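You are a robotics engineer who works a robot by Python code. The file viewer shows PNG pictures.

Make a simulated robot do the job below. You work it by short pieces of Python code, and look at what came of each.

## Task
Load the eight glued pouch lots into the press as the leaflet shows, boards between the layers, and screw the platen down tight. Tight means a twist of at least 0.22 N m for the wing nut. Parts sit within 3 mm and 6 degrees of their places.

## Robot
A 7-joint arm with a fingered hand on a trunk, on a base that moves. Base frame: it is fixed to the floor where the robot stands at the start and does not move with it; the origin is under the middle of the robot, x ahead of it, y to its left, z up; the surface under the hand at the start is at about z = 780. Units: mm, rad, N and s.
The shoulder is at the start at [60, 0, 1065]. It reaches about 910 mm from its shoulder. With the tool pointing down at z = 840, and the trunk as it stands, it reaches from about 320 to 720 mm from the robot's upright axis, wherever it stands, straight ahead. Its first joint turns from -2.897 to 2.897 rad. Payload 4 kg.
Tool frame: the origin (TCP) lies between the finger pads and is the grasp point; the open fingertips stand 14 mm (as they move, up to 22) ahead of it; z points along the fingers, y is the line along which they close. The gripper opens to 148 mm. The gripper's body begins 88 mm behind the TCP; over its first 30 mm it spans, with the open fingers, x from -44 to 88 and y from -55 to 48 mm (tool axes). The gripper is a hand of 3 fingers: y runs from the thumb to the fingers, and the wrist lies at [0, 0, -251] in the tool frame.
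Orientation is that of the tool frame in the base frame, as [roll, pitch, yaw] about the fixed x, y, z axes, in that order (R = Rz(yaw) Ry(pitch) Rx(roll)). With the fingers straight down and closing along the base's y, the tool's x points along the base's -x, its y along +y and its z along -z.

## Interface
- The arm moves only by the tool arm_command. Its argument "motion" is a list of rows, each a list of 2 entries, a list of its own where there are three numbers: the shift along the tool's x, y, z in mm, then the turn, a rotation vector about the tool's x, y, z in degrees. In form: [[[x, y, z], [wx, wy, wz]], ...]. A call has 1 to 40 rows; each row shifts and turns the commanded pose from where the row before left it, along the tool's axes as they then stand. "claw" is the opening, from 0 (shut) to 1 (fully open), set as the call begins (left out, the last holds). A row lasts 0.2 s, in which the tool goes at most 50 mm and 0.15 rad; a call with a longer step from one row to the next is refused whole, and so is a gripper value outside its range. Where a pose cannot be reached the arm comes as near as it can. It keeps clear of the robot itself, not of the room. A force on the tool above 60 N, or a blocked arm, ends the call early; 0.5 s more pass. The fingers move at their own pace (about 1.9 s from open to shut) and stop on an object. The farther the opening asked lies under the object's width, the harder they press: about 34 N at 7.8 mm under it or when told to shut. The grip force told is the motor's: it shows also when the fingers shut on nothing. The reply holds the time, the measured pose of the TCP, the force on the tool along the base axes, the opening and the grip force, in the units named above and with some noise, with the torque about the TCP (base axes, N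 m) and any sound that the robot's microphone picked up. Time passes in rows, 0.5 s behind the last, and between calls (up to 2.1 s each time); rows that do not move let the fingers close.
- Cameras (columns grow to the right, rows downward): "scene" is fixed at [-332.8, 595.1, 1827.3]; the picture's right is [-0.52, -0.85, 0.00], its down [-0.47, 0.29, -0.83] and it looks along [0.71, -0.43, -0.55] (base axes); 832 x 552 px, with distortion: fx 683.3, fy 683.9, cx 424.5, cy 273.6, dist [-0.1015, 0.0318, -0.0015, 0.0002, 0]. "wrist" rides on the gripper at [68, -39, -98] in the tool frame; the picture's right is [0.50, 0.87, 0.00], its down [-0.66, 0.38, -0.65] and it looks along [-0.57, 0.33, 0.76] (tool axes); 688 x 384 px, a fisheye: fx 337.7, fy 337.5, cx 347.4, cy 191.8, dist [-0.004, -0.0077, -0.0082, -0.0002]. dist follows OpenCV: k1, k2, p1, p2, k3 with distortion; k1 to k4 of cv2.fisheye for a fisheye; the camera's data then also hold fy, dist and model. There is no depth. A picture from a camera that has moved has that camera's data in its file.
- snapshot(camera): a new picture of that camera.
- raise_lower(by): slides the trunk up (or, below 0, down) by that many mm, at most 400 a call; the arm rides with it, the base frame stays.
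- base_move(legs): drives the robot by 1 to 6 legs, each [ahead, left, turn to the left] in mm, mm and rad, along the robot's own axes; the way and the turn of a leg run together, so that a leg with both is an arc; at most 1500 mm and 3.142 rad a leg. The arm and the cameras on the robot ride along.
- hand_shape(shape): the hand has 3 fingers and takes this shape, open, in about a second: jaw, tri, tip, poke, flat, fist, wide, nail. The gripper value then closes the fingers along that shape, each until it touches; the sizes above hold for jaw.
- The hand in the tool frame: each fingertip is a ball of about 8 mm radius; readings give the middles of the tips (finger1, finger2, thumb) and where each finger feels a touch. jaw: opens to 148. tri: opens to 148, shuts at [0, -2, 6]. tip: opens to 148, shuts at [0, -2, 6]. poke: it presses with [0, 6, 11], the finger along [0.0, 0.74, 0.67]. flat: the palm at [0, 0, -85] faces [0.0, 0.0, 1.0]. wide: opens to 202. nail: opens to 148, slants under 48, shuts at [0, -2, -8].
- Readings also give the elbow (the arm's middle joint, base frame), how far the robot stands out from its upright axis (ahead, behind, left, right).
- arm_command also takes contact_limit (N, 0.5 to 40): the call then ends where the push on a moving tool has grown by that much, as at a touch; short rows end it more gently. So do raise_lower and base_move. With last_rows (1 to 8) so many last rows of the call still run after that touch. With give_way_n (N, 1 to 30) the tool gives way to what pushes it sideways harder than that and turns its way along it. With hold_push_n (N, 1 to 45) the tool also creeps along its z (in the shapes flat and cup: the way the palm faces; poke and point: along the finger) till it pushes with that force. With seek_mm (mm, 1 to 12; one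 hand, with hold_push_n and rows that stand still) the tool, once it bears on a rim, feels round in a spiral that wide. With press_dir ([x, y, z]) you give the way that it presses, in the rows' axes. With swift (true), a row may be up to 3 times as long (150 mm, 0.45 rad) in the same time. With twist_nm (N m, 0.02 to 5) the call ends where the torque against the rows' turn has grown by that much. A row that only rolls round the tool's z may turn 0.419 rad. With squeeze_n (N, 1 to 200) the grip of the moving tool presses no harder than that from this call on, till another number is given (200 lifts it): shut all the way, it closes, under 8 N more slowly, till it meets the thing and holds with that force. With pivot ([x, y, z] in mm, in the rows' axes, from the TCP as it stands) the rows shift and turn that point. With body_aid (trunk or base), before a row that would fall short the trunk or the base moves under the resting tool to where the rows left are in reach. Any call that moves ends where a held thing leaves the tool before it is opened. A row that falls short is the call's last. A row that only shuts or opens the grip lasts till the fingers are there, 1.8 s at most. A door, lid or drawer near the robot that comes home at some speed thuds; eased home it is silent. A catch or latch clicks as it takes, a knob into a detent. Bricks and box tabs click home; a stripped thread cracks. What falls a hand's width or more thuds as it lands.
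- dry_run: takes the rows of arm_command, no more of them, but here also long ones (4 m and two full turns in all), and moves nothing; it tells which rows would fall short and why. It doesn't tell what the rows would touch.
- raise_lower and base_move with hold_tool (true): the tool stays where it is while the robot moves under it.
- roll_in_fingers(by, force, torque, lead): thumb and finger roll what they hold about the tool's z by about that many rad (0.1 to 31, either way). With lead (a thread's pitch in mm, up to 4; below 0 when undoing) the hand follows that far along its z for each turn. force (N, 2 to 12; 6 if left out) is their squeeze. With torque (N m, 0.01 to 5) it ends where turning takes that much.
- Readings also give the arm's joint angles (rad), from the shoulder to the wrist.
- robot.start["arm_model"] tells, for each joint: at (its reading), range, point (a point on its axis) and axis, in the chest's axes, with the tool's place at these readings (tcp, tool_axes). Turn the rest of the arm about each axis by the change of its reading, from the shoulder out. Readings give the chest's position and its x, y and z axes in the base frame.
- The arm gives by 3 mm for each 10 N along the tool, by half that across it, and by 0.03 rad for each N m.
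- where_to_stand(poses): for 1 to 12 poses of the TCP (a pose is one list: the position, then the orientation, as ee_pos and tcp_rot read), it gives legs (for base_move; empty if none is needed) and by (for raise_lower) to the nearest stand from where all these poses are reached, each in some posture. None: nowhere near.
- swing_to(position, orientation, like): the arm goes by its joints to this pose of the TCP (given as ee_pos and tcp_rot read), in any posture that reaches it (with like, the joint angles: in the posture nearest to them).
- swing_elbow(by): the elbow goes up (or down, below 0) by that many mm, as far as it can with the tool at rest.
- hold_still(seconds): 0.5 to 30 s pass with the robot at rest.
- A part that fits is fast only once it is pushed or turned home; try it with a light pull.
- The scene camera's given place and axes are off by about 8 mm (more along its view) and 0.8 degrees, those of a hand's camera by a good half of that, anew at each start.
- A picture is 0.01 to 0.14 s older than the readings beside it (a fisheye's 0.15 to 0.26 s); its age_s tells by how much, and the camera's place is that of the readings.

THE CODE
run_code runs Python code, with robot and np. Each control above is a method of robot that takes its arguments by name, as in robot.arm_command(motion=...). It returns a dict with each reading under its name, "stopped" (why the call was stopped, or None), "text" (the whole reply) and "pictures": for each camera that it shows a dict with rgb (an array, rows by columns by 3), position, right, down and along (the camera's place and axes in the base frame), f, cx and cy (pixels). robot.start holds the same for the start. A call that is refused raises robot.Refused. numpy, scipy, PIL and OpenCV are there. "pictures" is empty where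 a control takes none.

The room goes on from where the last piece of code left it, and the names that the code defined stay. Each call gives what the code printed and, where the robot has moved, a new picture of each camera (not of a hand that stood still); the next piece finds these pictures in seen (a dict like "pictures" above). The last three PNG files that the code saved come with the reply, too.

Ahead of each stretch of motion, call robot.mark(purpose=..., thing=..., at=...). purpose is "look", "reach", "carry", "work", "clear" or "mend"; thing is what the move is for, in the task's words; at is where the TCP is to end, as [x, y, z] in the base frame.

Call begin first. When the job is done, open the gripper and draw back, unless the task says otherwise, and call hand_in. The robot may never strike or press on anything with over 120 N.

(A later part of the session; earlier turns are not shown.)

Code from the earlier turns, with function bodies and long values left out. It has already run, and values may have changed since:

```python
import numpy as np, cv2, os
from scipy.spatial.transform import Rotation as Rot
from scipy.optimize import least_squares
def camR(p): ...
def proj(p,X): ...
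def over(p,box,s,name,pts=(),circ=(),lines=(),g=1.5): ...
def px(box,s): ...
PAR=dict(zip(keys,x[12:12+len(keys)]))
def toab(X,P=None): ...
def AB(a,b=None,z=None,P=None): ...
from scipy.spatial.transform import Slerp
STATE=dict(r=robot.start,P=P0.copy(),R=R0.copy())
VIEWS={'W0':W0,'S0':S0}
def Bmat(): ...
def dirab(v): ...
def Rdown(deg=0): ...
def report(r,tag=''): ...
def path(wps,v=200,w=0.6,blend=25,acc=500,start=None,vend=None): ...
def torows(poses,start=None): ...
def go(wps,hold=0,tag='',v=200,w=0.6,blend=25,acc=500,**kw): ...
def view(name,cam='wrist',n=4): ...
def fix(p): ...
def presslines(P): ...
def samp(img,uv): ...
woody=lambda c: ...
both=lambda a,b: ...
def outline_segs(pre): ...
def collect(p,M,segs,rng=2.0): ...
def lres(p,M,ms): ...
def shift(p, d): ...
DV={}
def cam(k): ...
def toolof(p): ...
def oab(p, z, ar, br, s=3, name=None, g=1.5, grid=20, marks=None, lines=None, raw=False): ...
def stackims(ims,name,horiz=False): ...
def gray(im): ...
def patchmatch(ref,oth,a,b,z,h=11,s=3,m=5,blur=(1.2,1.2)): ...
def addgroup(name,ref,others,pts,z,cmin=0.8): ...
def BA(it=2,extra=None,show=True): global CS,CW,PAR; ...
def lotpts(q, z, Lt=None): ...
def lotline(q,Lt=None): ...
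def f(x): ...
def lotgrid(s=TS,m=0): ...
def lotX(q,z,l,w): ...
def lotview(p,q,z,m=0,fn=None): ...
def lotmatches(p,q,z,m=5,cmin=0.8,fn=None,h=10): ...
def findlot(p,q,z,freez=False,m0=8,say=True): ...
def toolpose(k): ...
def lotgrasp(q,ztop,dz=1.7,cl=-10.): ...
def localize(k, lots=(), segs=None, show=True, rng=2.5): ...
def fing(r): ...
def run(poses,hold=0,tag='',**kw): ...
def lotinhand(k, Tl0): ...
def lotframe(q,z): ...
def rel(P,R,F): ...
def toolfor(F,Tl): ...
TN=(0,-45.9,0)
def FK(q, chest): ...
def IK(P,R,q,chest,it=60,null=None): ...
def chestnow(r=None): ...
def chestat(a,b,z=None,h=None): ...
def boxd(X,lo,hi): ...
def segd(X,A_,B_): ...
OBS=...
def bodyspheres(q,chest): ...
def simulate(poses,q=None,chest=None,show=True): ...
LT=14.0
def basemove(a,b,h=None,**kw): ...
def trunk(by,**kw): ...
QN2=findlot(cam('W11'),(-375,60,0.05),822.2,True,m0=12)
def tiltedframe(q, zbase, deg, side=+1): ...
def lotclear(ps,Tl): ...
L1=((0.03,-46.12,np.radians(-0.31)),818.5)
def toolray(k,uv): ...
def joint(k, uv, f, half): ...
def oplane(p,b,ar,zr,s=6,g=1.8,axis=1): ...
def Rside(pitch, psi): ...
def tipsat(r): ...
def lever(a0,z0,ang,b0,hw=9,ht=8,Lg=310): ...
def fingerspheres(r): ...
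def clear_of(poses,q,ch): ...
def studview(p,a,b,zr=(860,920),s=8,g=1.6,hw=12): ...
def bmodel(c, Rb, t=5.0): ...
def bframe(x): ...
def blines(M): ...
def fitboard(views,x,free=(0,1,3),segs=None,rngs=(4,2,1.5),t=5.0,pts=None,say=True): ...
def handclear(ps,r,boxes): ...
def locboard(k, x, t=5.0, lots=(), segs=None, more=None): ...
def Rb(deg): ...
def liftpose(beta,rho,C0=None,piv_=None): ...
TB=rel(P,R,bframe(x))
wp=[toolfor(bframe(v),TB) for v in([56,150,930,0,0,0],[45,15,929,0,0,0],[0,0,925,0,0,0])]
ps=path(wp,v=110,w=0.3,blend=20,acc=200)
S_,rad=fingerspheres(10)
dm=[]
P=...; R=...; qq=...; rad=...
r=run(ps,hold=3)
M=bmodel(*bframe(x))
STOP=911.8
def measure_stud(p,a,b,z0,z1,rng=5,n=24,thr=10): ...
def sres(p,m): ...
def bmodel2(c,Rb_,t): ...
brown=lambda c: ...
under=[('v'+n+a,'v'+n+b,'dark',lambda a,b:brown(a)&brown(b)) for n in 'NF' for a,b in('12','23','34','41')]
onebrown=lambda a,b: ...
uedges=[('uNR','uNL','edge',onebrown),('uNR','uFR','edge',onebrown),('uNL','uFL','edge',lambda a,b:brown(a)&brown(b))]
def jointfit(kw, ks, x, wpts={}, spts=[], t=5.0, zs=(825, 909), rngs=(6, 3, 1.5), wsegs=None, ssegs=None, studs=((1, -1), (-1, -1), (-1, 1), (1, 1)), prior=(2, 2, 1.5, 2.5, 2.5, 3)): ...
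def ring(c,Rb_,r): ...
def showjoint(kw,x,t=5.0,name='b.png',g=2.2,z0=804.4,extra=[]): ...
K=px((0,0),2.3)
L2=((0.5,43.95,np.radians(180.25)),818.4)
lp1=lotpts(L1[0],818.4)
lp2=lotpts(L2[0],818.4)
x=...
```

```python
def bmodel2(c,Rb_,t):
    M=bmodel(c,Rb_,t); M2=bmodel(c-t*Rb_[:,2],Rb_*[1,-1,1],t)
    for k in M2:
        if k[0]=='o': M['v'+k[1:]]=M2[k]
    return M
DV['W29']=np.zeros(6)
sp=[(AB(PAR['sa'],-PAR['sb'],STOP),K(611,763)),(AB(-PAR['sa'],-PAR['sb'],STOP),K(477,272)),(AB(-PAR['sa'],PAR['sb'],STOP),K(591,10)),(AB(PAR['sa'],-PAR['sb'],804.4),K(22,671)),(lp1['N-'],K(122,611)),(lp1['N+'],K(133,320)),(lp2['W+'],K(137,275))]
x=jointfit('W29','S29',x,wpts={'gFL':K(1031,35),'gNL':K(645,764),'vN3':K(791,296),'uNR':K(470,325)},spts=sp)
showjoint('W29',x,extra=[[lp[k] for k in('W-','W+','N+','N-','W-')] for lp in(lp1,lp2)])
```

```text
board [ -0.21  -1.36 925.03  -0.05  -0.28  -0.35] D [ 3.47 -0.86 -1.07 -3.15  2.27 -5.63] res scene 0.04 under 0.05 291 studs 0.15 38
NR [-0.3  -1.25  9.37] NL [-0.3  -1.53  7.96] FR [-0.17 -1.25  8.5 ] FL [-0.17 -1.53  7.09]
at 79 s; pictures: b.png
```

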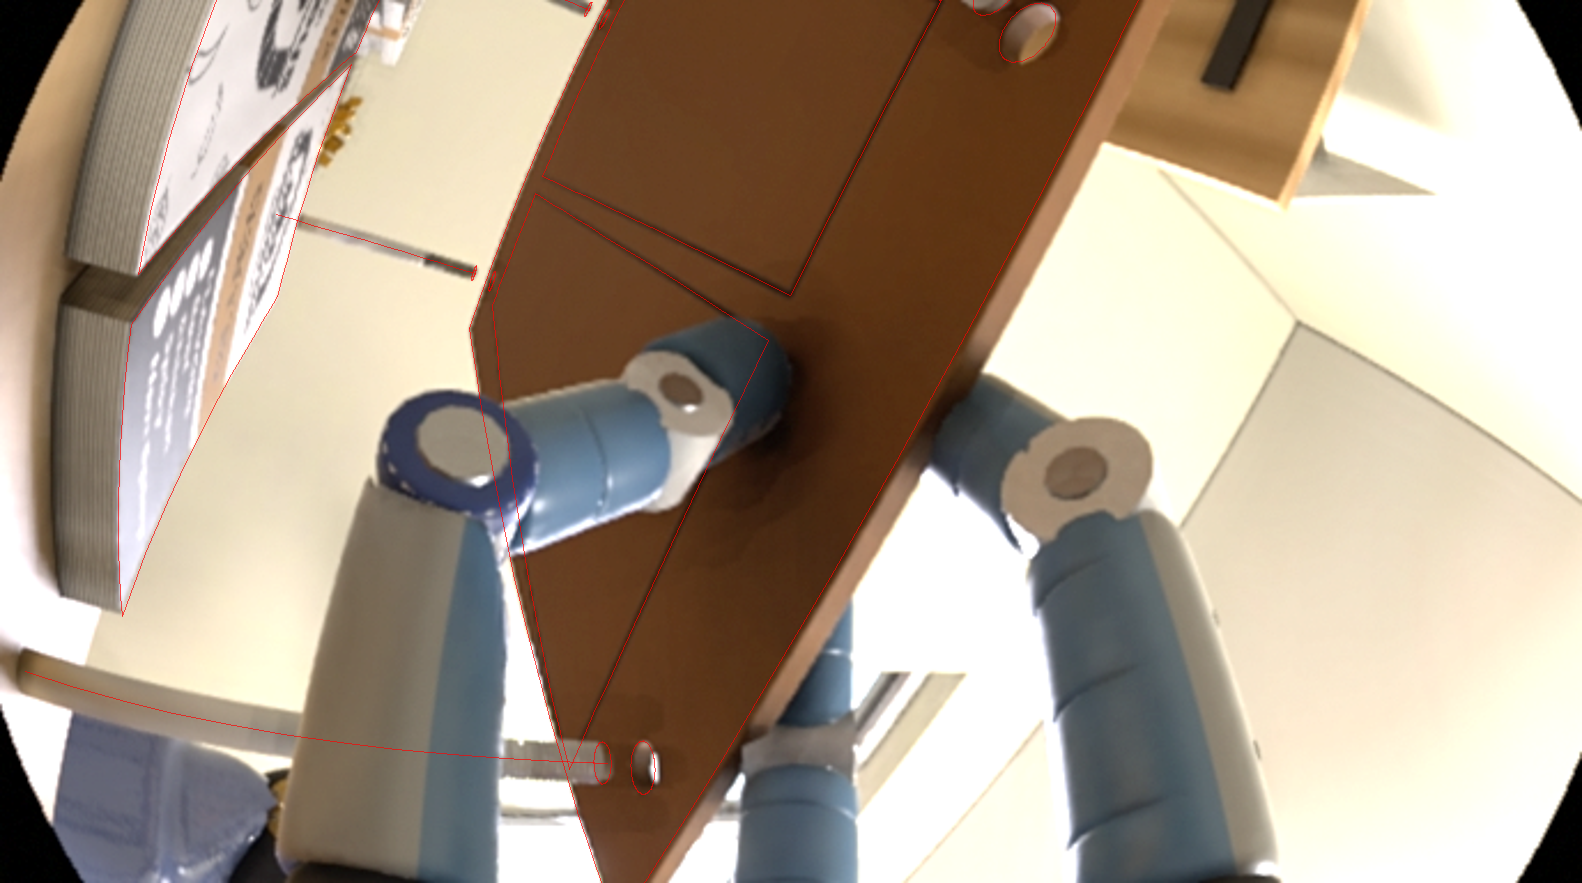

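```python
TB=rel(STATE['P'],STATE['R'],bframe(x))
r=go([toolfor(bframe([0,0,921,0,0,0]),TB),toolfor(bframe([0,0,903,0,0,0]),TB)],v=15,acc=100,blend=2,contact_limit=2.5,hold=2)
view('W30',n=6); view('S30','scene',6)
x2=fitboard(['S30'],[0,0,903 if not r['stopped'] else 917,0,0,0],free=range(6),rngs=(4,2,1.5))
```

```text
t 81.7 stop None | abz [137.23  -1.09 903.  ] err [-0.63  1.09 -0.71] [ 0.2  -0.15 -0.11] | F [-0.4, 0.1, -2.4] T [0.35, 0.09, -0.02] | w 4.7 33.4
    tips [[5.7, 4.7, 4.6], [-3.4, 4.3, 5.5], [-0.2, -10.3, 4.0]] ['mean force: [0.17, -0.11, -3.02]', 'touch: [[25.2, 9.0, -20.6], [-33.0, 11.4, -40.9], [-0.1, -6.3, 6.5]]']
board [ -0.49   1.46 902.63  -0.13   0.    -0.04] n [179] res 0.03
at 82 s; pictures: scene, wrist
```

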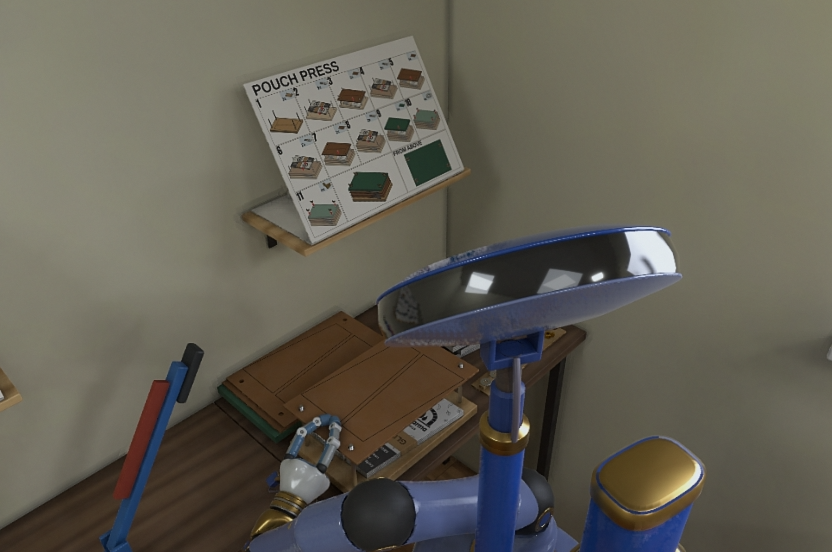

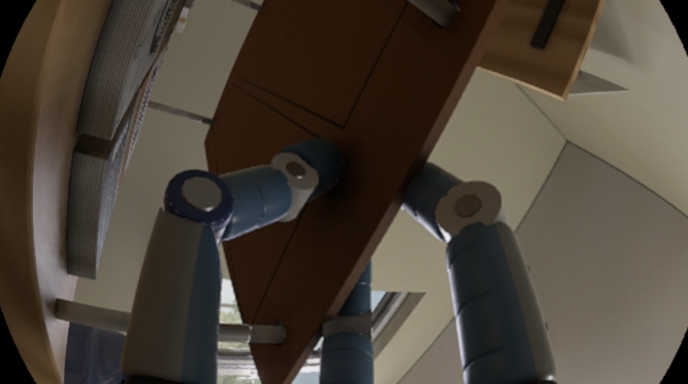

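```python
P,R=STATE['P'],STATE['R']; print(toab(P),Bmat().T@R)
TH=np.array([0,-12,5.]); print('thumb',toab(P+R@TH))
def thumbpose(a,b,z,pitch,psi,r=12): 
    R=Rside(pitch,psi); return AB(a,b,z)-R@np.array([0,-r,5.5]),R
def allclear(ps,r,zl=818.4):
    S_,rad=fingerspheres(r); S_=np.r_[S_,[[73,-42,-103],[0,0,-112]]]; rad=np.r_[rad,17,48]; rows=[]
    for P,R in ps:
        X=toab(P+S_@R.T)
        rows.append([(OBS['studs'](X)-rad).min(),(boxd(X,(-164,-103.5,780),(164,103.5,804.4))-rad).min(),(boxd(X,(-122.5,-101,800),(122.5,101,zl))-rad).min(),(OBS['table'](X)-rad).min()])
    print('studs/base/lots/table\n',np.round(np.array(rows).T))
x=x2; TB=rel(P,R,bframe([0,0,903,0,0,0]))
def boardpose_near(znear,tilt):
    # board top at the left holes is znear; right end lower by tilt
    return bframe([0,0,znear-146.8*np.sin(np.radians(tilt)),0,tilt,0])
w1=toolfor(boardpose_near(882,4.5),TB); print(toab(w1[0]),toab(w1[0]+w1[1]@TH))
ps=path([w1],v=30); allclear(ps,9)
for psi in(20,12):
    ps2=path([thumbpose(134,1,848,-5,psi,16),thumbpose(138,1,828,-24,psi,16),thumbpose(150,0,815,-30,psi,16)],start=w1,v=40,w=0.3,blend=5); allclear(ps2,16); simulate(ps+ps2)
```

```text
[136.01  -0.77 903.71] [[ 0.34  0.31 -0.89]
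 [ 0.94 -0.04  0.35]
 [-0.07  0.95  0.3 ]]
thumb [127.85   1.41 893.83]
[135.54  -0.77 881.86] [128.18   1.41 871.37]
studs/base/lots/table
 [[ 8.  7.  7.  6.]
 [24. 19. 14.  9.]
 [30. 28. 27. 26.]
 [27. 23. 20. 17.]]
studs/base/lots/table
 [[ 5.  5.  5.  4.  4.  4.  3.  3.  3.  3.  4.  5.  6.  7.]
 [ 5.  5.  5.  6.  8. 10. 11. 10. 10.  9.  9.  6.  3. -1.]
 [25. 24. 24. 24. 23. 22. 20. 17. 14. 12. 10. 10. 14. 12.]
 [19. 22. 25. 27. 26. 25. 25. 24. 24. 24. 24. 22. 19. 17.]]
ik err 0.1 limit gap 0.32 {'table': (17, 3, 29), 'studs': (45, 15, 28)} q [-1.66  0.52 -0.62  1.91 -0.65  1.37  2.31] elbow [ 199. -288. 1149.]
studs/base/lots/table
 [[ 7.  8.  9. 10. 11. 12. 11. 10.  9.  9.  8.  8.  9. 11.]
 [ 5.  5.  5.  7.  9. 11. 11. 11. 10. 10.  9.  7.  3. -1.]
 [25. 24. 25. 24. 23. 22. 20. 17. 15. 12. 10. 10. 14. 13.]
 [19. 22. 25. 27. 26. 26. 25. 24. 24. 24. 24. 22. 19. 17.]]
ik err 0.1 limit gap 0.32 {'table': (17, 3, 29), 'studs': (45, 0, 28)} q [-1.6   0.58 -0.62  1.81 -0.56  1.45  2.3 ] elbow [ 213. -273. 1136.]
at 82 s; pictures: none, as the robot has not moved
```

```python
r=go([w1],v=25,w=0.2,contact_limit=5,hold=1)
if not r['stopped']:
    ps2=path([thumbpose(131,3,864,8,18,17),thumbpose(134,3,848,-5,15,17)],v=35,w=0.3,blend=5); allclear(ps2,17)
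    r=run(ps2,claw=0.13,hold=3); view('W31'); view('S31','scene',6)
    x=fitboard(['S31'],[0,0,843,0,6.5,0],free=range(6),rngs=(6,4,2,1.5)); print('far end bottom',x[2]-5-122*np.sin(np.radians(x[4])))
    findlot(cam('S31'),TN,818.4)
```

```text
t 83.4 stop None | abz [136.8   -0.27 882.2 ] err [0.15 1.35 0.34] [-0.17 -0.21 -0.06] | F [-1.2, -0.1, -2.6] T [0.04, 0.04, -0.02] | w 4.7 33.7
    tips [[4.7, 3.6, 4.8], [-3.4, 4.3, 5.5], [-0.2, -10.3, 4.0]] ['touch: [-, -, [0.2, -6.3, 4.8]]']
studs/base/lots/table
 [[ 7.  9. 10. 10. 10. 10.]
 [ 7.  8.  8.  9. 10. 11.]
 [26. 27. 27. 26. 24. 22.]
 [22. 26. 29. 29. 27. 26.]]
 t 85.3 stop None | abz [138.99   1.58 864.4 ] err [-0.67  0.98 -1.01] [ 0.17 -0.3   0.04] | F [-0.7, 0.9, 0.2] T [-0.01, -0.01, -0.02] | w 19.1 0.1
    tips [[14.7, 8.7, 5.4], [-15.4, 9.2, 5.9], [-0.6, -17.9, 5.5]] ['mean force: [0.01, 0.46, -0.16]']
board [ -0.81   1.59 842.73   0.     6.6   -0.07] n [156] res 0.04
far end bottom 823.7034579719958
few matches 0
at 85 s; pictures: scene, wrist
```

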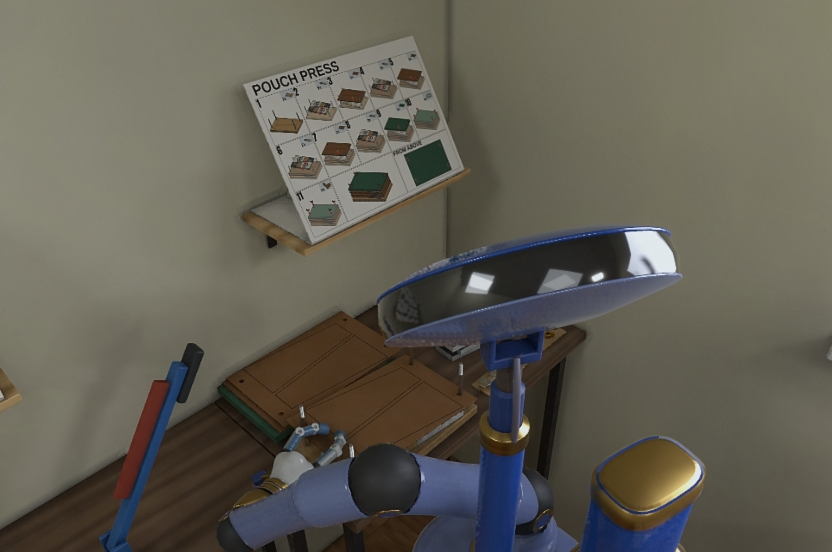

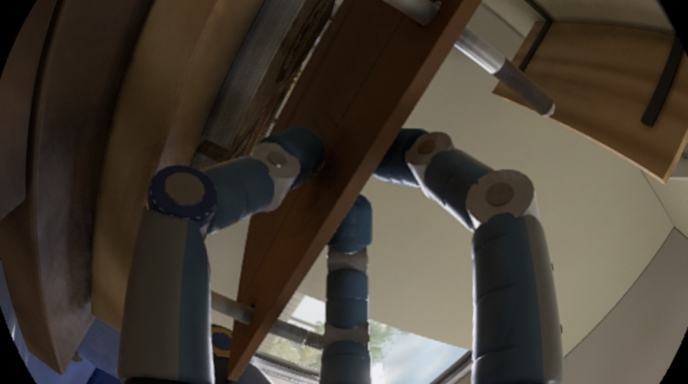

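```python
ps3=path([thumbpose(137,3,829,-22,15,17.5),thumbpose(150,1,817.5,-30,15,17.5)],v=25,w=0.25,blend=4); allclear(ps3,17.5)
r=run(ps3,contact_limit=6,hold=2); view('W32'); view('S32','scene',6)
x=fitboard(['S32'],[0,0,826,0,1,0],free=range(6),rngs=(6,4,2,1.5))
```

```text
studs/base/lots/table
 [[ 9.  9.  8.  8.  7.  7.  8.  8.  9.  9.]
 [12. 11. 10. 10. 10.  9.  7.  5.  4.  2.]
 [20. 18. 15. 13. 11. 10. 10. 12. 15. 15.]
 [25. 25. 24. 24. 24. 24. 23. 22. 21. 20.]]
 t 87.0 stop stopped in row 6: the force on the tool changed by as much as was asked; the commanded pose now lies on the row's line, as far along as the tool got | abz [137.92   2.42 855.  ] err [ 2.57 -7.83 19.59] [-12.52  -7.69   0.  ] | F [0.0, 0.6, -0.7] T [-0.02, 0.02, -0.01] | w 19.3 0.1
    tips [[16.3, 9.0, 6.1], [-15.9, 8.4, 6.1], [-0.2, -18.5, 7.8]] ['touch: [-, -, [0.5, -13.2, 4.7]]', "stopped in row 6: the force on the tool changed by as much as was asked; the commanded pose now lies on the row's line, as far along as the tool got"]
board [ -1.31   1.84 832.85   0.     5.01   0.02] n [133] res 0.03
at 87 s; pictures: scene, wrist
```

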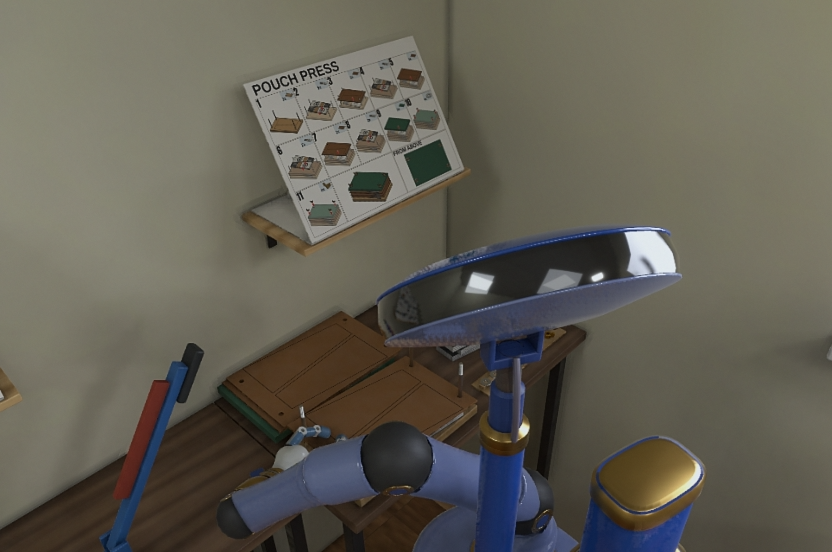

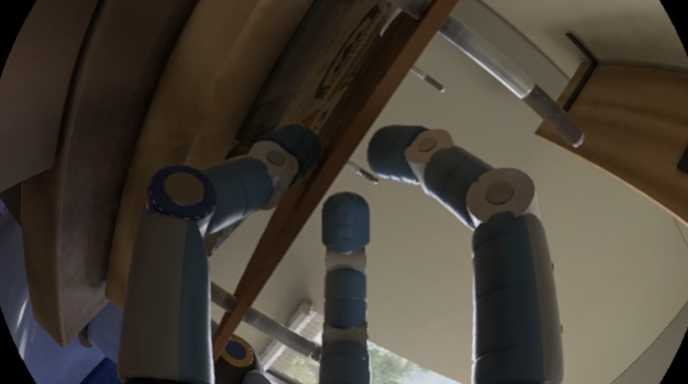

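```python
STATE['P']=STATE['P']-dirab((0.5,0,-0.7))
ps3=path([thumbpose(138,3,827,-24,15,18),thumbpose(151,1,817.5,-30,15,18),thumbpose(163,-2,816.5,-30,15,18)],v=25,w=0.25,blend=4); allclear(ps3,18)
r=run(ps3,contact_limit=8,hold=1)
if not r['stopped']:
    robot.mark(purpose='clear',thing='first board',at=AB(185,-8,840).tolist())
    r=go([thumbpose(184,-7,816.5,-30,15,18)],v=40,hold=2)
view('W33'); view('S33','scene',6)
x=fitboard(['S33'],[0,0,823.4,0,0,0],free=range(6),rngs=(4,2,1.5))
```

```text
studs/base/lots/table
 [[ 7.  7.  8.  8.  8.  9. 10. 12. 15.]
 [11. 10.  8.  6.  5.  3.  2.  3.  3.]
 [12. 11.  9. 11. 14. 17. 18. 20. 23.]
 [25. 24. 24. 23. 22. 21. 20. 20. 19.]]
 t 89.5 stop None | abz [158.78  -1.36 835.2 ] err [-0.41 -0.24  0.36] [-0.4  -0.04  0.1 ] | F [-0.2, -0.2, -0.8] T [0.01, 0.0, -0.05] | w 19.5 0.2
    tips [[16.3, 9.0, 6.1], [-15.9, 8.4, 6.1], [0.2, -18.1, 5.7]] ['touch: [-, -, [0.1, -13.2, 1.2]]']
 t 90.7 stop None | abz [180.16  -5.52 832.5 ] err [ 0.31  0.35 -2.34] [0.16 0.03 0.04] | F [-0.2, 0.6, 0.4] T [0.0, 0.0, 0.0] | w 18.7 0.1
    tips [[16.3, 9.0, 6.1], [-15.9, 8.4, 6.1], [0.0, -17.4, 6.5]] ['mean force: [-0.12, 0.21, 0.24]']
board [ -0.18   1.03 822.09  -0.43  -0.02   0.09] n [98] res 0.04
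at 91 s; pictures: scene, wrist
```

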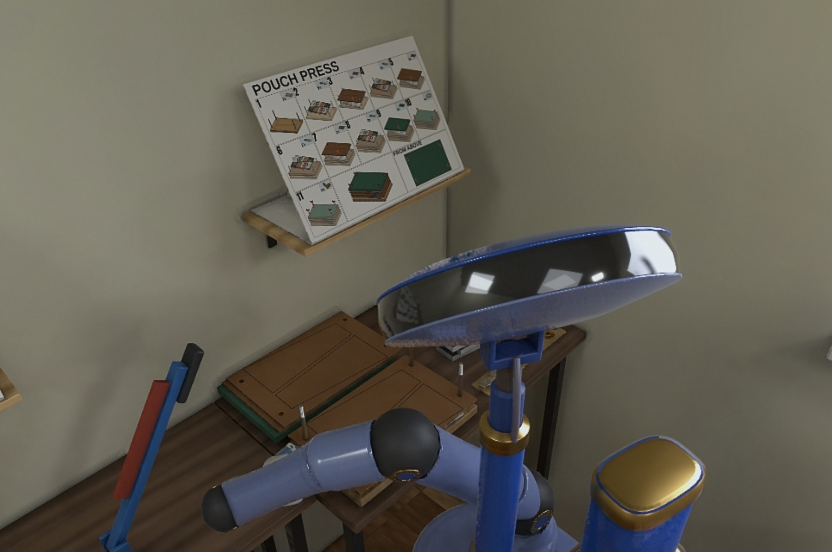

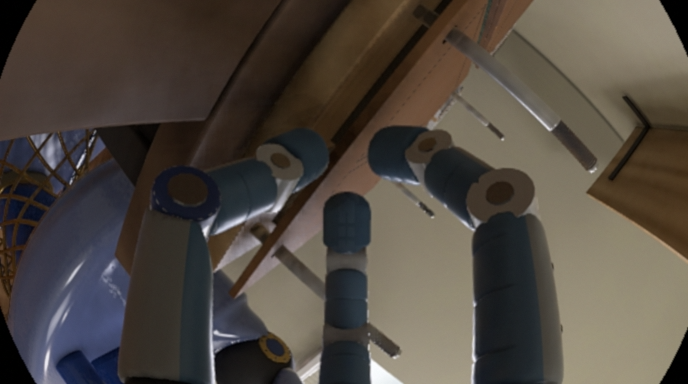

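```python
Pg,Rg=lotgrasp(QN2[:3],822.3,dz=2.3)
robot.mark(purpose='reach',thing='third pouch lot (near stack)',at=Pg.tolist())
ps=path([(AB(192,-12,875),Rside(-38,18)),(AB(175,-25,935),Rside(-65,35)),(AB(60,-25,940),Rside(-90,75))],v=200,w=0.7,blend=30); simulate(ps); allclear(ps,18,823.4)
```

```text
ik err 0.0 limit gap 0.5 {} q [-1.59 -0.25 -0.98  1.86 -0.21  1.42  0.64] elbow [ -54. -330. 1202.]
studs/base/lots/table
 [[ 32.  31.  27.  25.  28.  32.  31.  22.  24.  37.  55.  70.  76.]
 [ 24.  48.  67.  80.  95. 107. 111. 113. 115. 117. 119. 120. 121.]
 [ 45.  63.  76.  85.  95. 103. 102.  97.  96.  98. 100. 101. 102.]
 [ 33.  63.  84. 100. 116. 130. 135. 137. 139. 141. 143. 145. 146.]]
at 91 s; pictures: none, as the robot has not moved
```

```python
ps=path([(AB(192,-12,875),Rside(-38,18)),(AB(182,-15,935),Rside(-65,35)),(AB(130,5,942),Rside(-90,65))],v=200,w=0.7,blend=30); simulate(ps); allclear(ps,18,823.4)
r=run(ps); print(r['joint angles'],toab(r['elbow']))
Rc=STATE['R']; r=basemove(-141,-372); print(r['joint angles'],toab(r['elbow'])); view('S34','scene',6); view('W34')
XB1=fitboard(['S34'],[0,0,823.4,0,0,0]); 
ps=path([(AB(-240,40,940),Rdown(-5)),(Pg+dirab((25,-12,60)),Rg),(Pg+[0,0,28],Rg)],v=230,w=0.7,blend=35); simulate(ps)
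over(cam('S34'),(270,320,500,520),6,'a.png',lines=presslines(PAR)[-4:]+presslines(PAR)[:1]+blines(bmodel(*bframe(XB1)))+[[lp[k] for k in('W-','W+','N+','N-','W-')] for lp in(lp1,)],g=1.8)
```

```text
ik err 0.1 limit gap 0.5 {} q [-1.38  0.02 -0.81  1.71  0.02  1.41  0.74] elbow [  32. -305. 1207.]
studs/base/lots/table
 [[ 32.  31.  30.  31.  36.  42.  47.  47.  45.  46.  44.  44.]
 [ 24.  48.  67.  81.  96. 109. 113. 115. 117. 120. 122. 123.]
 [ 45.  64.  77.  87.  97. 106. 107. 105. 104. 104. 104. 104.]
 [ 33.  63.  84. 100. 116. 130. 136. 139. 141. 144. 147. 148.]]
 t 93.5 stop None | abz [130.29   6.75 942.3 ] err [1.61 0.75 0.3 ] [ 0.29 -0.01  0.11] | F [-0.2, 0.9, -0.7] T [0.01, 0.0, 0.0] | w 18.7 0.0
    tips [[16.3, 9.0, 6.1], [-15.9, 8.4, 6.1], [0.0, -17.4, 6.5]] []
[-1.342, 0.023, -0.763, 1.707, 0.019, 1.415, 0.742] [  28.58 -302.92 1208.1 ]
base t 95.1 stop None | abz [-36.9   34.74 941.3 ] err [  73.11 -152.95   -0.7 ] [0.18 0.01 0.11] | F [1.4, 0.2, -0.2] T [0.01, 0.02, -0.01] | w 18.7 0.1
   robot (array([-138.47, -369.3 ]), np.float64(-0.26654468465348824)) [416.0, 345.0, 320.0, 307.0]
[-1.342, 0.023, -0.763, 1.707, 0.017, 1.415, 0.745] [-137.28 -275.6  1207.9 ]
board [  0.65   0.1  823.4   -0.42   0.     0.  ] n [182] res 0.04
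ik err 0.2 limit gap 0.6 {'shelf': (28, 7, 24)} q [-0.48  0.49 -1.04  1.6   0.44  1.3  -0.91] elbow [-150. -136. 1159.]
at 95 s; pictures: scene, wrist, a.png
```

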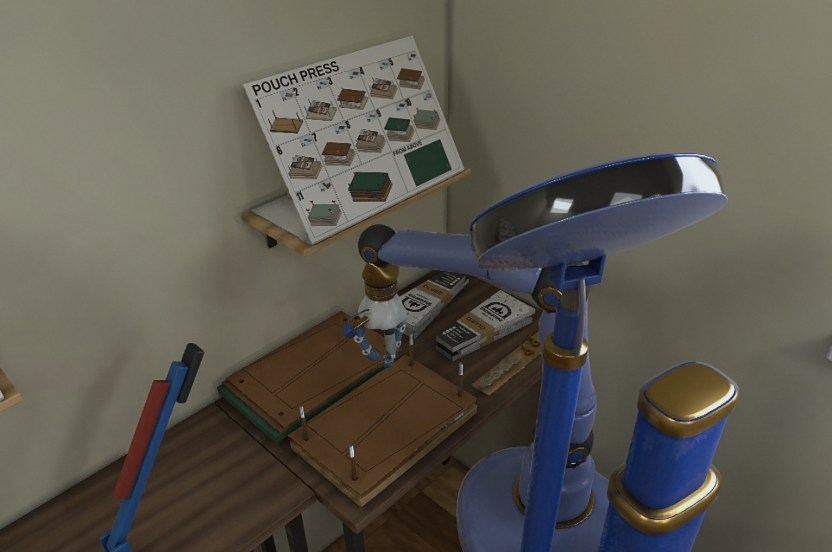

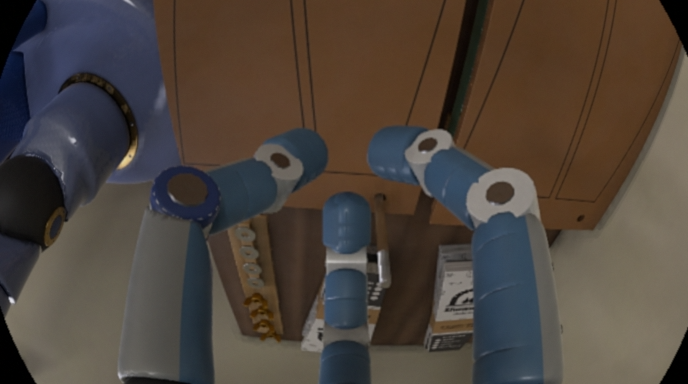

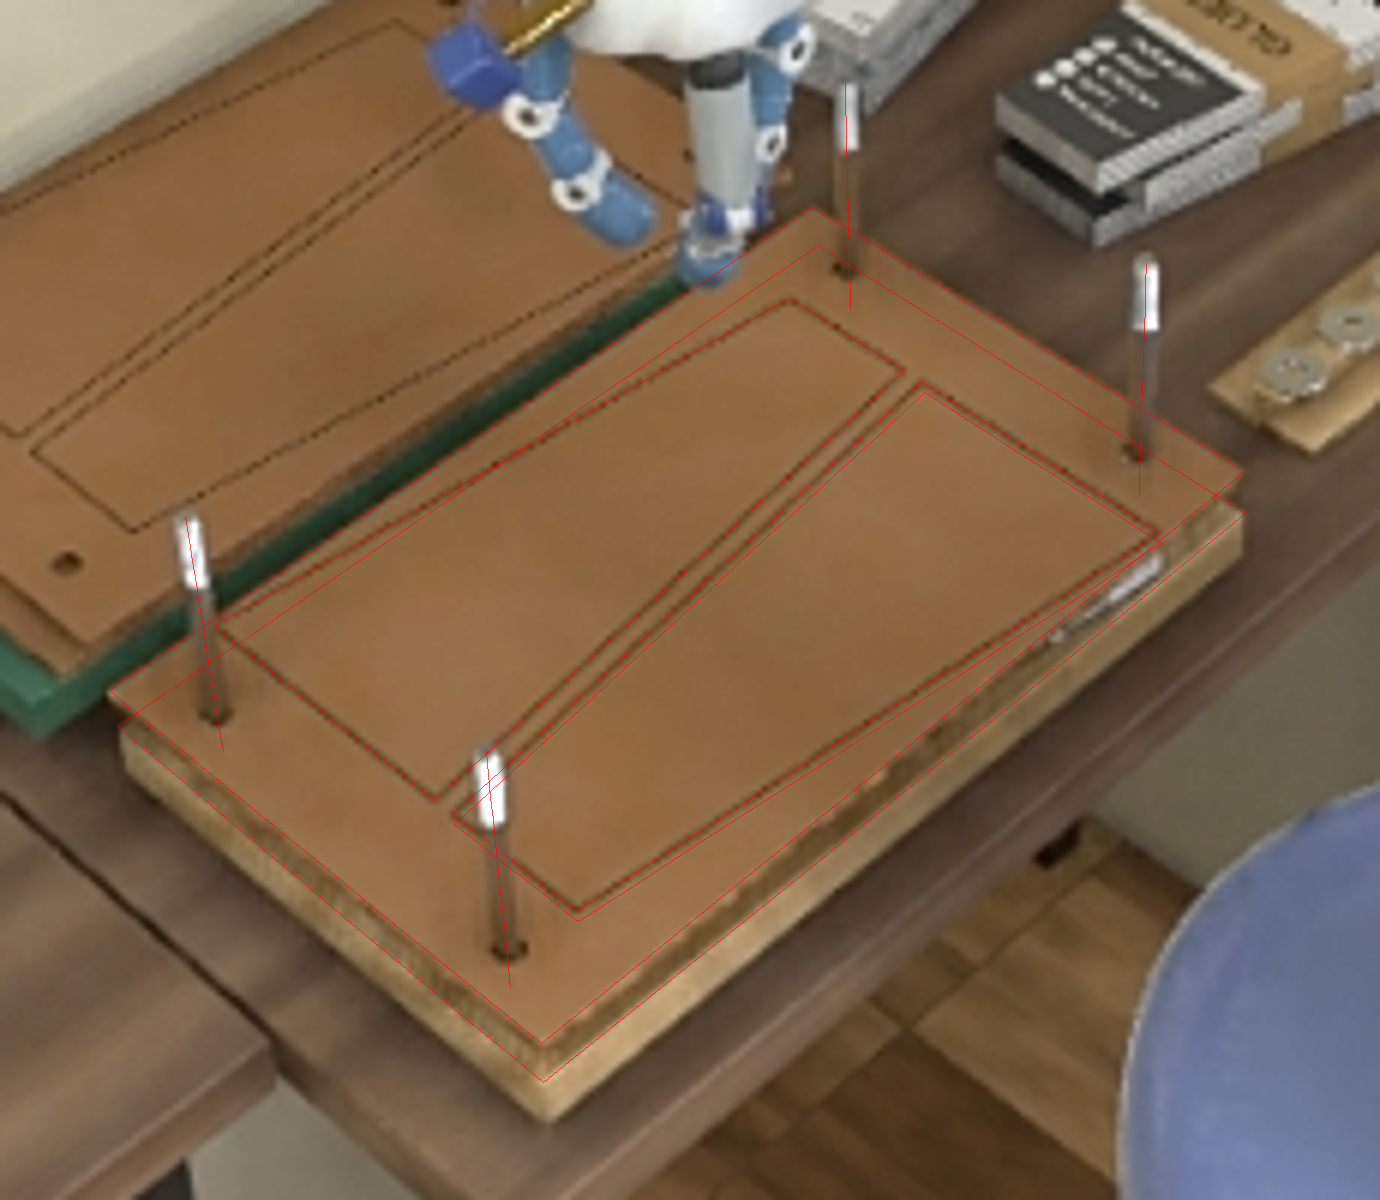

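```python
def locate(k,boards=(),lots=(),studs=None,rngs=(5,2),prior=(1.5,1.5,1.0,1.2,1.2,2.0)):
    DV.setdefault(k,np.zeros(6)); p0=fix(VIEWS[k]); Ms=[bmodel(*bframe(np.r_[x,np.zeros(6-len(x))])) for x in boards]
    for rng in rngs:
        p=cam(k); ms=[collect(p,M,outline_segs('o'),rng=rng) for M in Ms]; mm=[(q,z,lotmatches(p,q,z,int(np.ceil(rng)))) for q,z in lots]; mm=[t_ for t_ in mm if len(t_[2])]
        mT=np.concatenate([measure_stud(p,i*PAR['sa'],j*PAR['sb'],*studs,rng=rng) for i in(-1,1) for j in(-1,1)]) if studs else np.zeros((0,7))
        def f(d):
            p=shift(p0,d); return np.concatenate([(proj(p,lotX(q,z,t_[:,0],t_[:,1]))-t_[:,2:]).ravel()/0.3 for q,z,t_ in mm]+[lres(p,M,m)/0.3 for M,m in zip(Ms,ms)]+[sres(p,mT)/0.4,d/prior])
        sol=least_squares(f,DV[k],loss='soft_l1' if rng==rngs[0] else 'cauchy'); DV[k]=sol.x
    P,R=toolpose(k); print(k,'n',[sum(len(m[2]) for m in q) for q in ms],[len(t_[2]) for t_ in mm],len(mT),'res',(0.3*np.median(np.abs(sol.fun))).round(2),'D',DV[k],'tool',toab(P),'vs cmd',toab(P)-toab(STATE['P']),np.degrees(Rot.from_matrix(R@STATE['R'].T).as_rotvec()))
    return P,R
XS2=fitboard(['S34'],[-12,224.5,828.5,0])
P,R=locate('W34',[XB1,XS2],studs=(830,905)); print(fitboard(['W34','S34'],XB1,free=(0,1,2,3)),fitboard(['W34','S34'],XS2,free=(0,1,2,3)))
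STATE['P'],STATE['R']=P,Slerp([0,1],Rot.from_matrix([STATE['R'],R]))(0.5).as_matrix()
ps=path([(AB(-240,40,940),Rdown(-5)),(Pg+dirab((25,-12,60)),Rg),(Pg+[0,0,22],Rg)],v=230,w=0.7,blend=35); allclear(ps,80)
r=run(ps,claw=0.98,hold=3); view('W35'); P,R=locate('W35',lots=[(QN2[:3],822.3)]); print(r['joint angles'])
QF2=findlot(cam('W35'),(-365,228,np.pi-0.03),822.3,m0=12)
```

```text
board [ -4.37 224.36 828.5    0.06   0.     0.  ] n [150] res 0.04
W34 n [166, 244] [] 16 res 0.04 D [-0.74  1.53 -1.13 -1.59 -0.92  0.66] tool [-34.66  34.7  942.08] vs cmd [ 2.23 -0.03  0.78] [-0.06 -0.13  0.03]
board [  0.51   0.13 823.29  -0.34   0.     0.  ] n [166, 183] res 0.05
board [ -4.3  224.46 828.39   0.06   0.     0.  ] n [244, 150] res 0.03
[  0.51   0.13 823.29  -0.34   0.     0.  ] [ -4.3  224.46 828.39   0.06   0.     0.  ]
studs/base/lots/table
 [[ 30.  22.  46.  26.  18.  33.  68. 107. 141. 155. 158.]
 [123. 123. 122. 122. 121. 116. 114. 124. 139. 149. 152.]
 [109. 109. 108. 108. 110. 117. 129. 150. 173. 186. 191.]
 [147. 147. 147. 146. 146. 139. 123. 105.  82.  61.  52.]]
 t 98.0 stop None | abz [-390.87   76.38  846.3 ] err [ 0.03 -0.95 -0.3 ] [0.11 0.25 0.09] | F [-0.1, 0.0, 0.1] T [-0.02, -0.01, 0.0] | w 144.1 0.2
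    tips [[69.2, 41.0, 6.0], [-70.2, 40.0, 6.1], [-0.3, -80.7, 5.6]] ['mean force: [0.16, -0.04, -0.02]']
W35 n [] [54] 0 res 0.04 D [-1.41 -0.09 -0.16 -0.22  0.33  0.64] tool [-391.23   75.53  846.81] vs cmd [-1.28 -1.08  0.21] [0.25 0.2  0.05]
[-0.442, 0.485, -0.991, 1.606, 0.421, 1.285, -0.902]
lot a,b [-368.69  228.92] deg 174.98 z 822.3 n 36 res 0.08
at 98 s; pictures: scene, wrist
```

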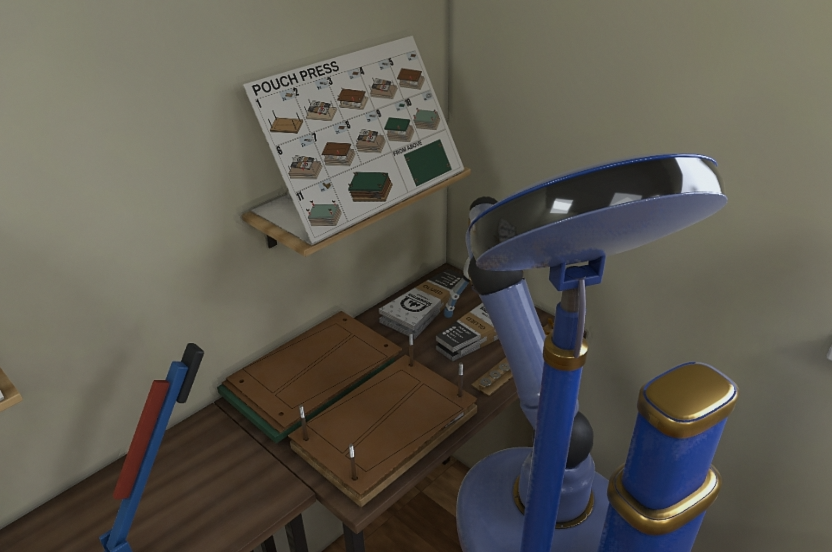

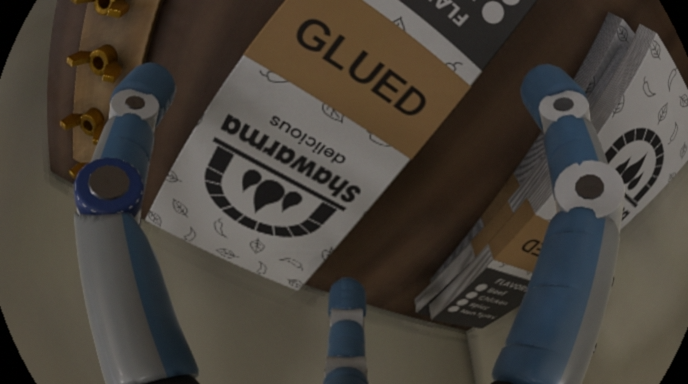

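```python
def grip_lot(q,ztop,tag):
    Pg,Rg=lotgrasp(q,ztop,dz=2.2); Pg=Pg+1.5*Rg[:,1]
    r=go([(Pg+[0,0,10],Rg),(Pg,Rg)],v=25,acc=150,blend=3,contact_limit=4)
    if r['stopped']: raise RuntimeError('touch on the way down')
    r=run([],hold=7,claw=0.0,squeeze_n=18)
    if r['gripper_force']<12: r=run([],hold=4,claw=0.0)
    view(tag); DV[tag]=np.zeros(6); P,R=toolpose(tag); q2=findlot(cam(tag),q,ztop,True); return lotinhand(tag,rel(P,R,lotframe(q2[:3],q2[3])))
XB1=np.array([0.5,0.1,823.3,-0.35,0,0]); XS2=np.array([-4.3,224.45,828.4,0.06,0,0])
STATE['P']=P; STATE['R']=Slerp([0,1],Rot.from_matrix([STATE['R'],R]))(0.5).as_matrix()
Tl=grip_lot(QN2[:3],822.3,'W36')
TN2=(0.25,-45.85,np.radians(-0.15)); TF2=(0.25,45.95,np.pi+np.radians(-0.15))
Pp,Rp=toolfor(lotframe(TN2,823.3+LT),Tl); print(toab(Pp))
robot.mark(purpose='carry',thing='third pouch lot to the near outline',at=Pp.tolist())
P,R=STATE['P'],STATE['R']; a0=toab(P)
ps=path([(P+[0,0,25],R),(AB(a0[0]+40,30,930),R),(AB(-260,-5,946),Rp),(Pp+[0,0,107],Rp),(Pp+[0,0,20],Rp)],v=210,blend=28); simulate(ps); print(lotclear(ps,Tl))
assert STATE['r']['gripper_force']>12 and lotclear(ps,Tl).min()>8
r=run(ps,hold=3); view('W37'); P,R=locate('W37',[XB1,XS2]); Tl=lotinhand('W37',Tl); print(toab(P+R@Tl[0]))
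```

```text
t 99.4 stop None | abz [-388.52   77.65  824.8 ] err [-0.81  1.23  0.3 ] [-0.16 -0.26  0.09] | F [-0.4, 0.1, -0.5] T [-0.01, 0.0, 0.0] | w 144.1 0.1
    tips [[69.2, 41.0, 6.0], [-70.2, 40.0, 6.1], [-0.3, -80.7, 5.6]] []
 t 102.3 stop None | abz [-388.38   77.9   825.2 ] err [-0.61  1.43  0.7 ] [-0.22 -0.28  0.09] | F [0.5, 0.1, 0.0] T [0.0, 0.02, -0.01] | w 107.0 10.1
    tips [[53.3, 30.9, 6.0], [-45.8, 27.7, 6.2], [0.1, -73.1, 6.4]] ['mean force: [0.06, -0.06, 0.07]', 'touch: [-, [-45.8, 21.9, 5.3], [-1.5, -65.9, 2.7]]']
 t 103.6 stop None | abz [-388.31   78.02  825.1 ] err [-0.51  1.53  0.6 ] [-0.13 -0.37  0.09] | F [0.4, 0.3, 0.3] T [0.02, -0.04, -0.01] | w 86.6 17.5
    tips [[36.4, 26.2, 5.6], [-32.9, 27.1, 5.7], [-0.2, -70.2, 5.1]] ['mean force: [0.05, 0.09, 0.1]', 'touch: [[35.4, 21.9, 6.5], [-33.5, 22.1, 4.6], [0.1, -64.5, 2.7]]']
lot a,b [-377.6    59.76] deg 4.42 z 823.4 n 52 res 0.1
in hand [ 12.74 -19.01   1.08] l [0.9955, 0.0945, -0.0002] w [-0.0945, 0.9955, 0.0111] n 52 res 0.04
[-10.58 -25.7  838.61]
ik err 0.2 limit gap 0.49 {'shelf': (35, 2, 24)} q [-1.22 -0.09 -0.46  2.07 -0.05  1.14  0.42] elbow [-161. -299. 1209.]
[105.  98.  85.  69.  51.  28.  20.  17.  17.  20.  24.  30.  26.  20.  20.  20.]
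 t 107.6 stop None | abz [-10.7  -27.43 857.3 ] err [-1.64 -0.57 -1.31] [-0.1  -0.19 -0.15] | F [-0.3, 0.6, -1.6] T [0.06, -0.04, 0.0] | w 86.3 17.7
    tips [[36.4, 24.4, 5.8], [-33.5, 25.9, 4.8], [-0.2, -71.2, 4.2]] ['mean force: [0.01, -0.11, -1.58]', 'touch: [[37.2, 18.1, 6.3], [-33.8, 20.8, 5.3], [-0.3, -66.5, 2.0]]']
W37 n [111, 189] [] 0 res 0.04 D [ 0.26 -0.29  0.93 -0.34 -0.4   1.97] tool [-10.39 -26.17 857.76] vs cmd [ 0.19 -0.47 -0.85] [-0.09 -0.21 -0.02]
in hand [ 12.87 -20.72   1.04] l [0.9963, 0.0862, -0.0028] w [-0.0861, 0.996, 0.0234] n 53 res 0.06
[  0.41 -48.02 856.38]
at 108 s; pictures: scene, wrist
```

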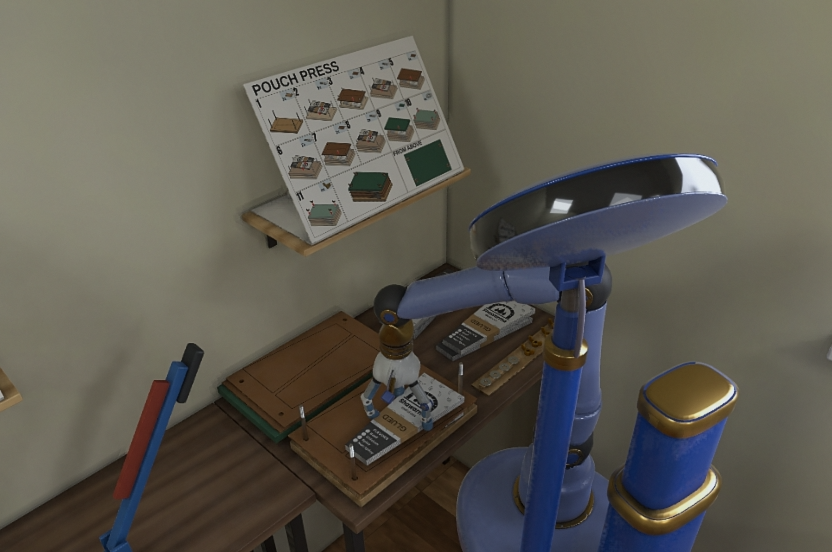

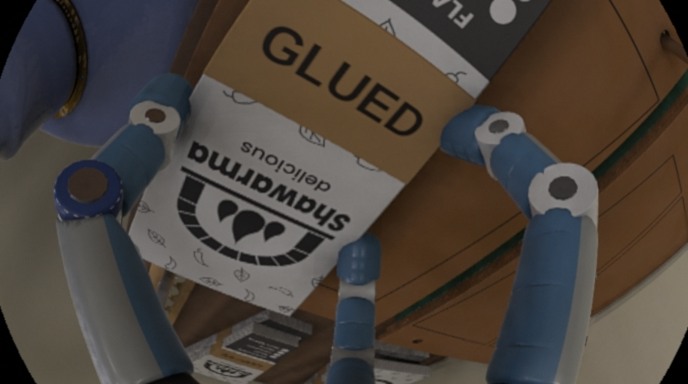

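```python
STATE['P'],STATE['R']=P,R
Pp,Rp=toolfor(lotframe(TN2,823.3+LT),Tl)
r=go([(Pp+[0,0,6],Rp),(Pp+[0,0,-2.5],Rp)],v=25,acc=150,blend=3,contact_limit=2.0); STATE['R']=Rp
view('W38'); P,R=locate('W38',[XB1,XS2]); q=findlot(cam('W38'),TN2,837.3,True); STATE['P']=P
assert np.hypot(q[0]-TN2[0],q[1]-TN2[1])<1.3 and q[3]<839.3
robot.mark(purpose='clear',thing='third pouch lot',at=(P+[0,0,40]).tolist())
run([],hold=1,claw=0.98)
Pg,Rg=lotgrasp(QF2[:3],822.3,dz=2.2)
r=go([(P+[0,0,30],None),(AB(-30,-15,937),Rdown(0))],v=200,hold=1); view('S39','scene',6); L3=findlot(cam('S39'),TN2,837.3)
robot.mark(purpose='reach',thing='fourth pouch lot (far stack)',at=Pg.tolist())
ps=path([(AB(-260,15,937),Rg),(AB(-345,70,845),Rg),(Pg+[0,0,19],Rg)],v=220,blend=30); simulate(ps); allclear(ps,80,837.3)
```

```text
t 109.3 stop stopped in row 5: the force on the tool changed by as much as was asked; the commanded pose now lies on the row's line, as far along as the tool got | abz [-11.05 -22.76 839.4 ] err [1.38 0.04 3.01] [ 0.26  0.25 -0.13] | F [-0.4, 0.2, -1.2] T [-0.04, -0.05, -0.02] | w 86.4 17.5
    tips [[36.4, 24.4, 5.8], [-33.5, 25.9, 4.8], [-0.2, -71.2, 4.2]] ['touch: [[36.9, 19.3, 7.0], [-34.0, 21.2, 4.8], [-0.8, -66.6, 2.4]]', "stopped in row 5: the force on the tool changed by as much as was asked; the commanded pose now lies on the row's line, as far along as the tool got"]
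W38 n [124, 180] [] 0 res 0.08 D [ 0.86  1.3  -1.33 -3.13 -2.26 -3.09] tool [ -9.64 -21.64 838.09] vs cmd [ 1.41  1.12 -1.31] [ 0.11  0.04 -0.26]
lot a,b [  1.62 -43.64] deg -0.05 z 836.79 n 54 res 0.08
Traceback (most recent call last):
  File "code71", line 6, in <module>
    assert np.hypot(q[0]-TN2[0],q[1]-TN2[1])<1.3 and q[3]<839.3
           ^^^^^^^^^^^^^^^^^^^^^^^^^^^^^^^^^^^^^^^^^^^^^^^^^^^^
AssertionError
at 109 s; pictures: scene, wrist
```

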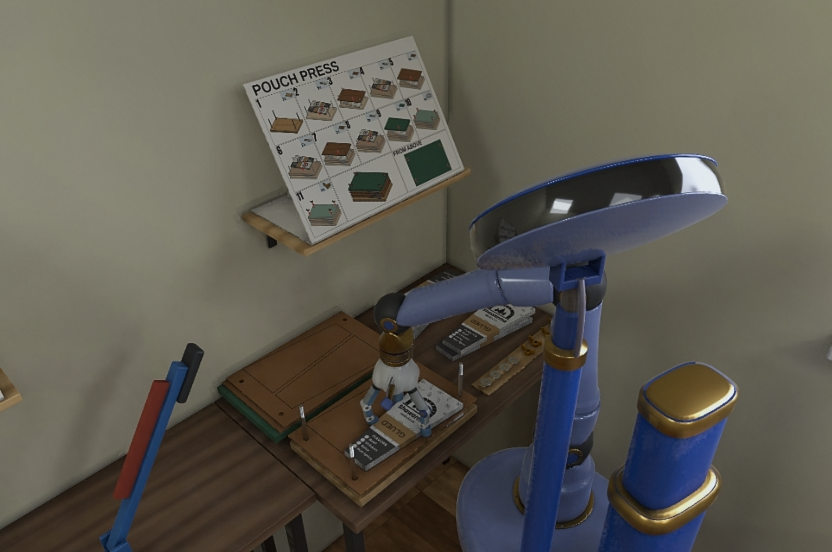

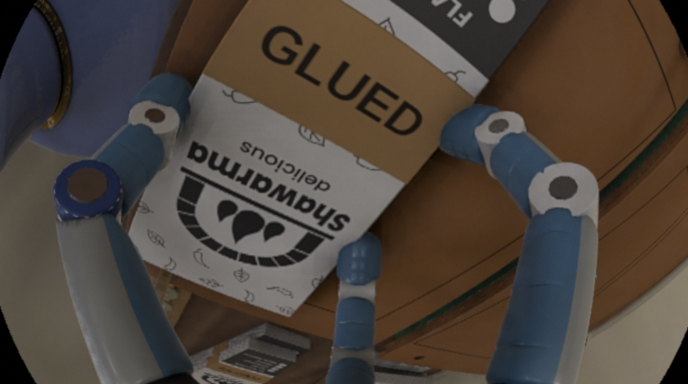

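```python
r=robot.hold_still(seconds=0.5); STATE['r']=r; report(r); fing(r)
view('W38',n=6); view('S38','scene',6); DV.pop('W38'); P,R=locate('W38',[XB1,XS2]); Tl=lotinhand('W38',Tl); c=P+R@Tl[0]; print(toab(c))
findlot(cam('S38'),TN2,c[2]); print(fitboard(['S38'],XB1),fitboard(['W38'],XB1))
over(cam('W38'),(0,0,688,384),2.3,'a.png',lines=blines(bmodel(*bframe(XB1)))+blines(bmodel(*bframe(XS2)))+presslines(PAR)[-4:],g=1.8)
```

```text
t 109.8 stop None | abz [-11.03 -22.85 839.5 ] err [-0.8  -1.66  1.41] [ 0.26  0.25 -0.13] | F [-0.1, -0.2, -1.7] T [-0.02, -0.06, 0.03] | w 86.4 18.1
   tips [[36.4, 24.4, 5.8], [-33.5, 25.9, 4.8], [-0.2, -71.2, 4.2]] ['mean force: [0.09, 0.18, -1.12]', 'touch: [[37.4, 19.1, 5.9], [-32.8, 22.2, 4.9], [-1.1, -67.3, 1.4]]']
W38 n [124, 179] [] 0 res 0.07 D [ 0.86  1.39 -1.5  -3.49 -2.84 -3.03] tool [ -9.53 -21.64 838.06] vs cmd [ 0.11 -0.01 -0.03] [ 0.1   0.01 -0.25]
in hand [ 12.95 -20.96   1.02] l [0.9965, 0.0837, 0.0014] w [-0.0837, 0.9963, 0.0212] n 54 res 0.05
[  1.6  -43.59 836.51]
lot a,b [  0.15 -43.86] deg -0.32 z 836.51 n 51 res 0.06
board [  0.46   0.08 823.3   -0.46   0.     0.  ] n [48] res 0.04
board [  0.52   0.15 823.3   -0.32   0.     0.  ] n [124] res 0.04
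[  0.46   0.08 823.3   -0.46   0.     0.  ] [  0.52   0.15 823.3   -0.32   0.     0.  ]
at 110 s; pictures: scene, wrist, a.png
```

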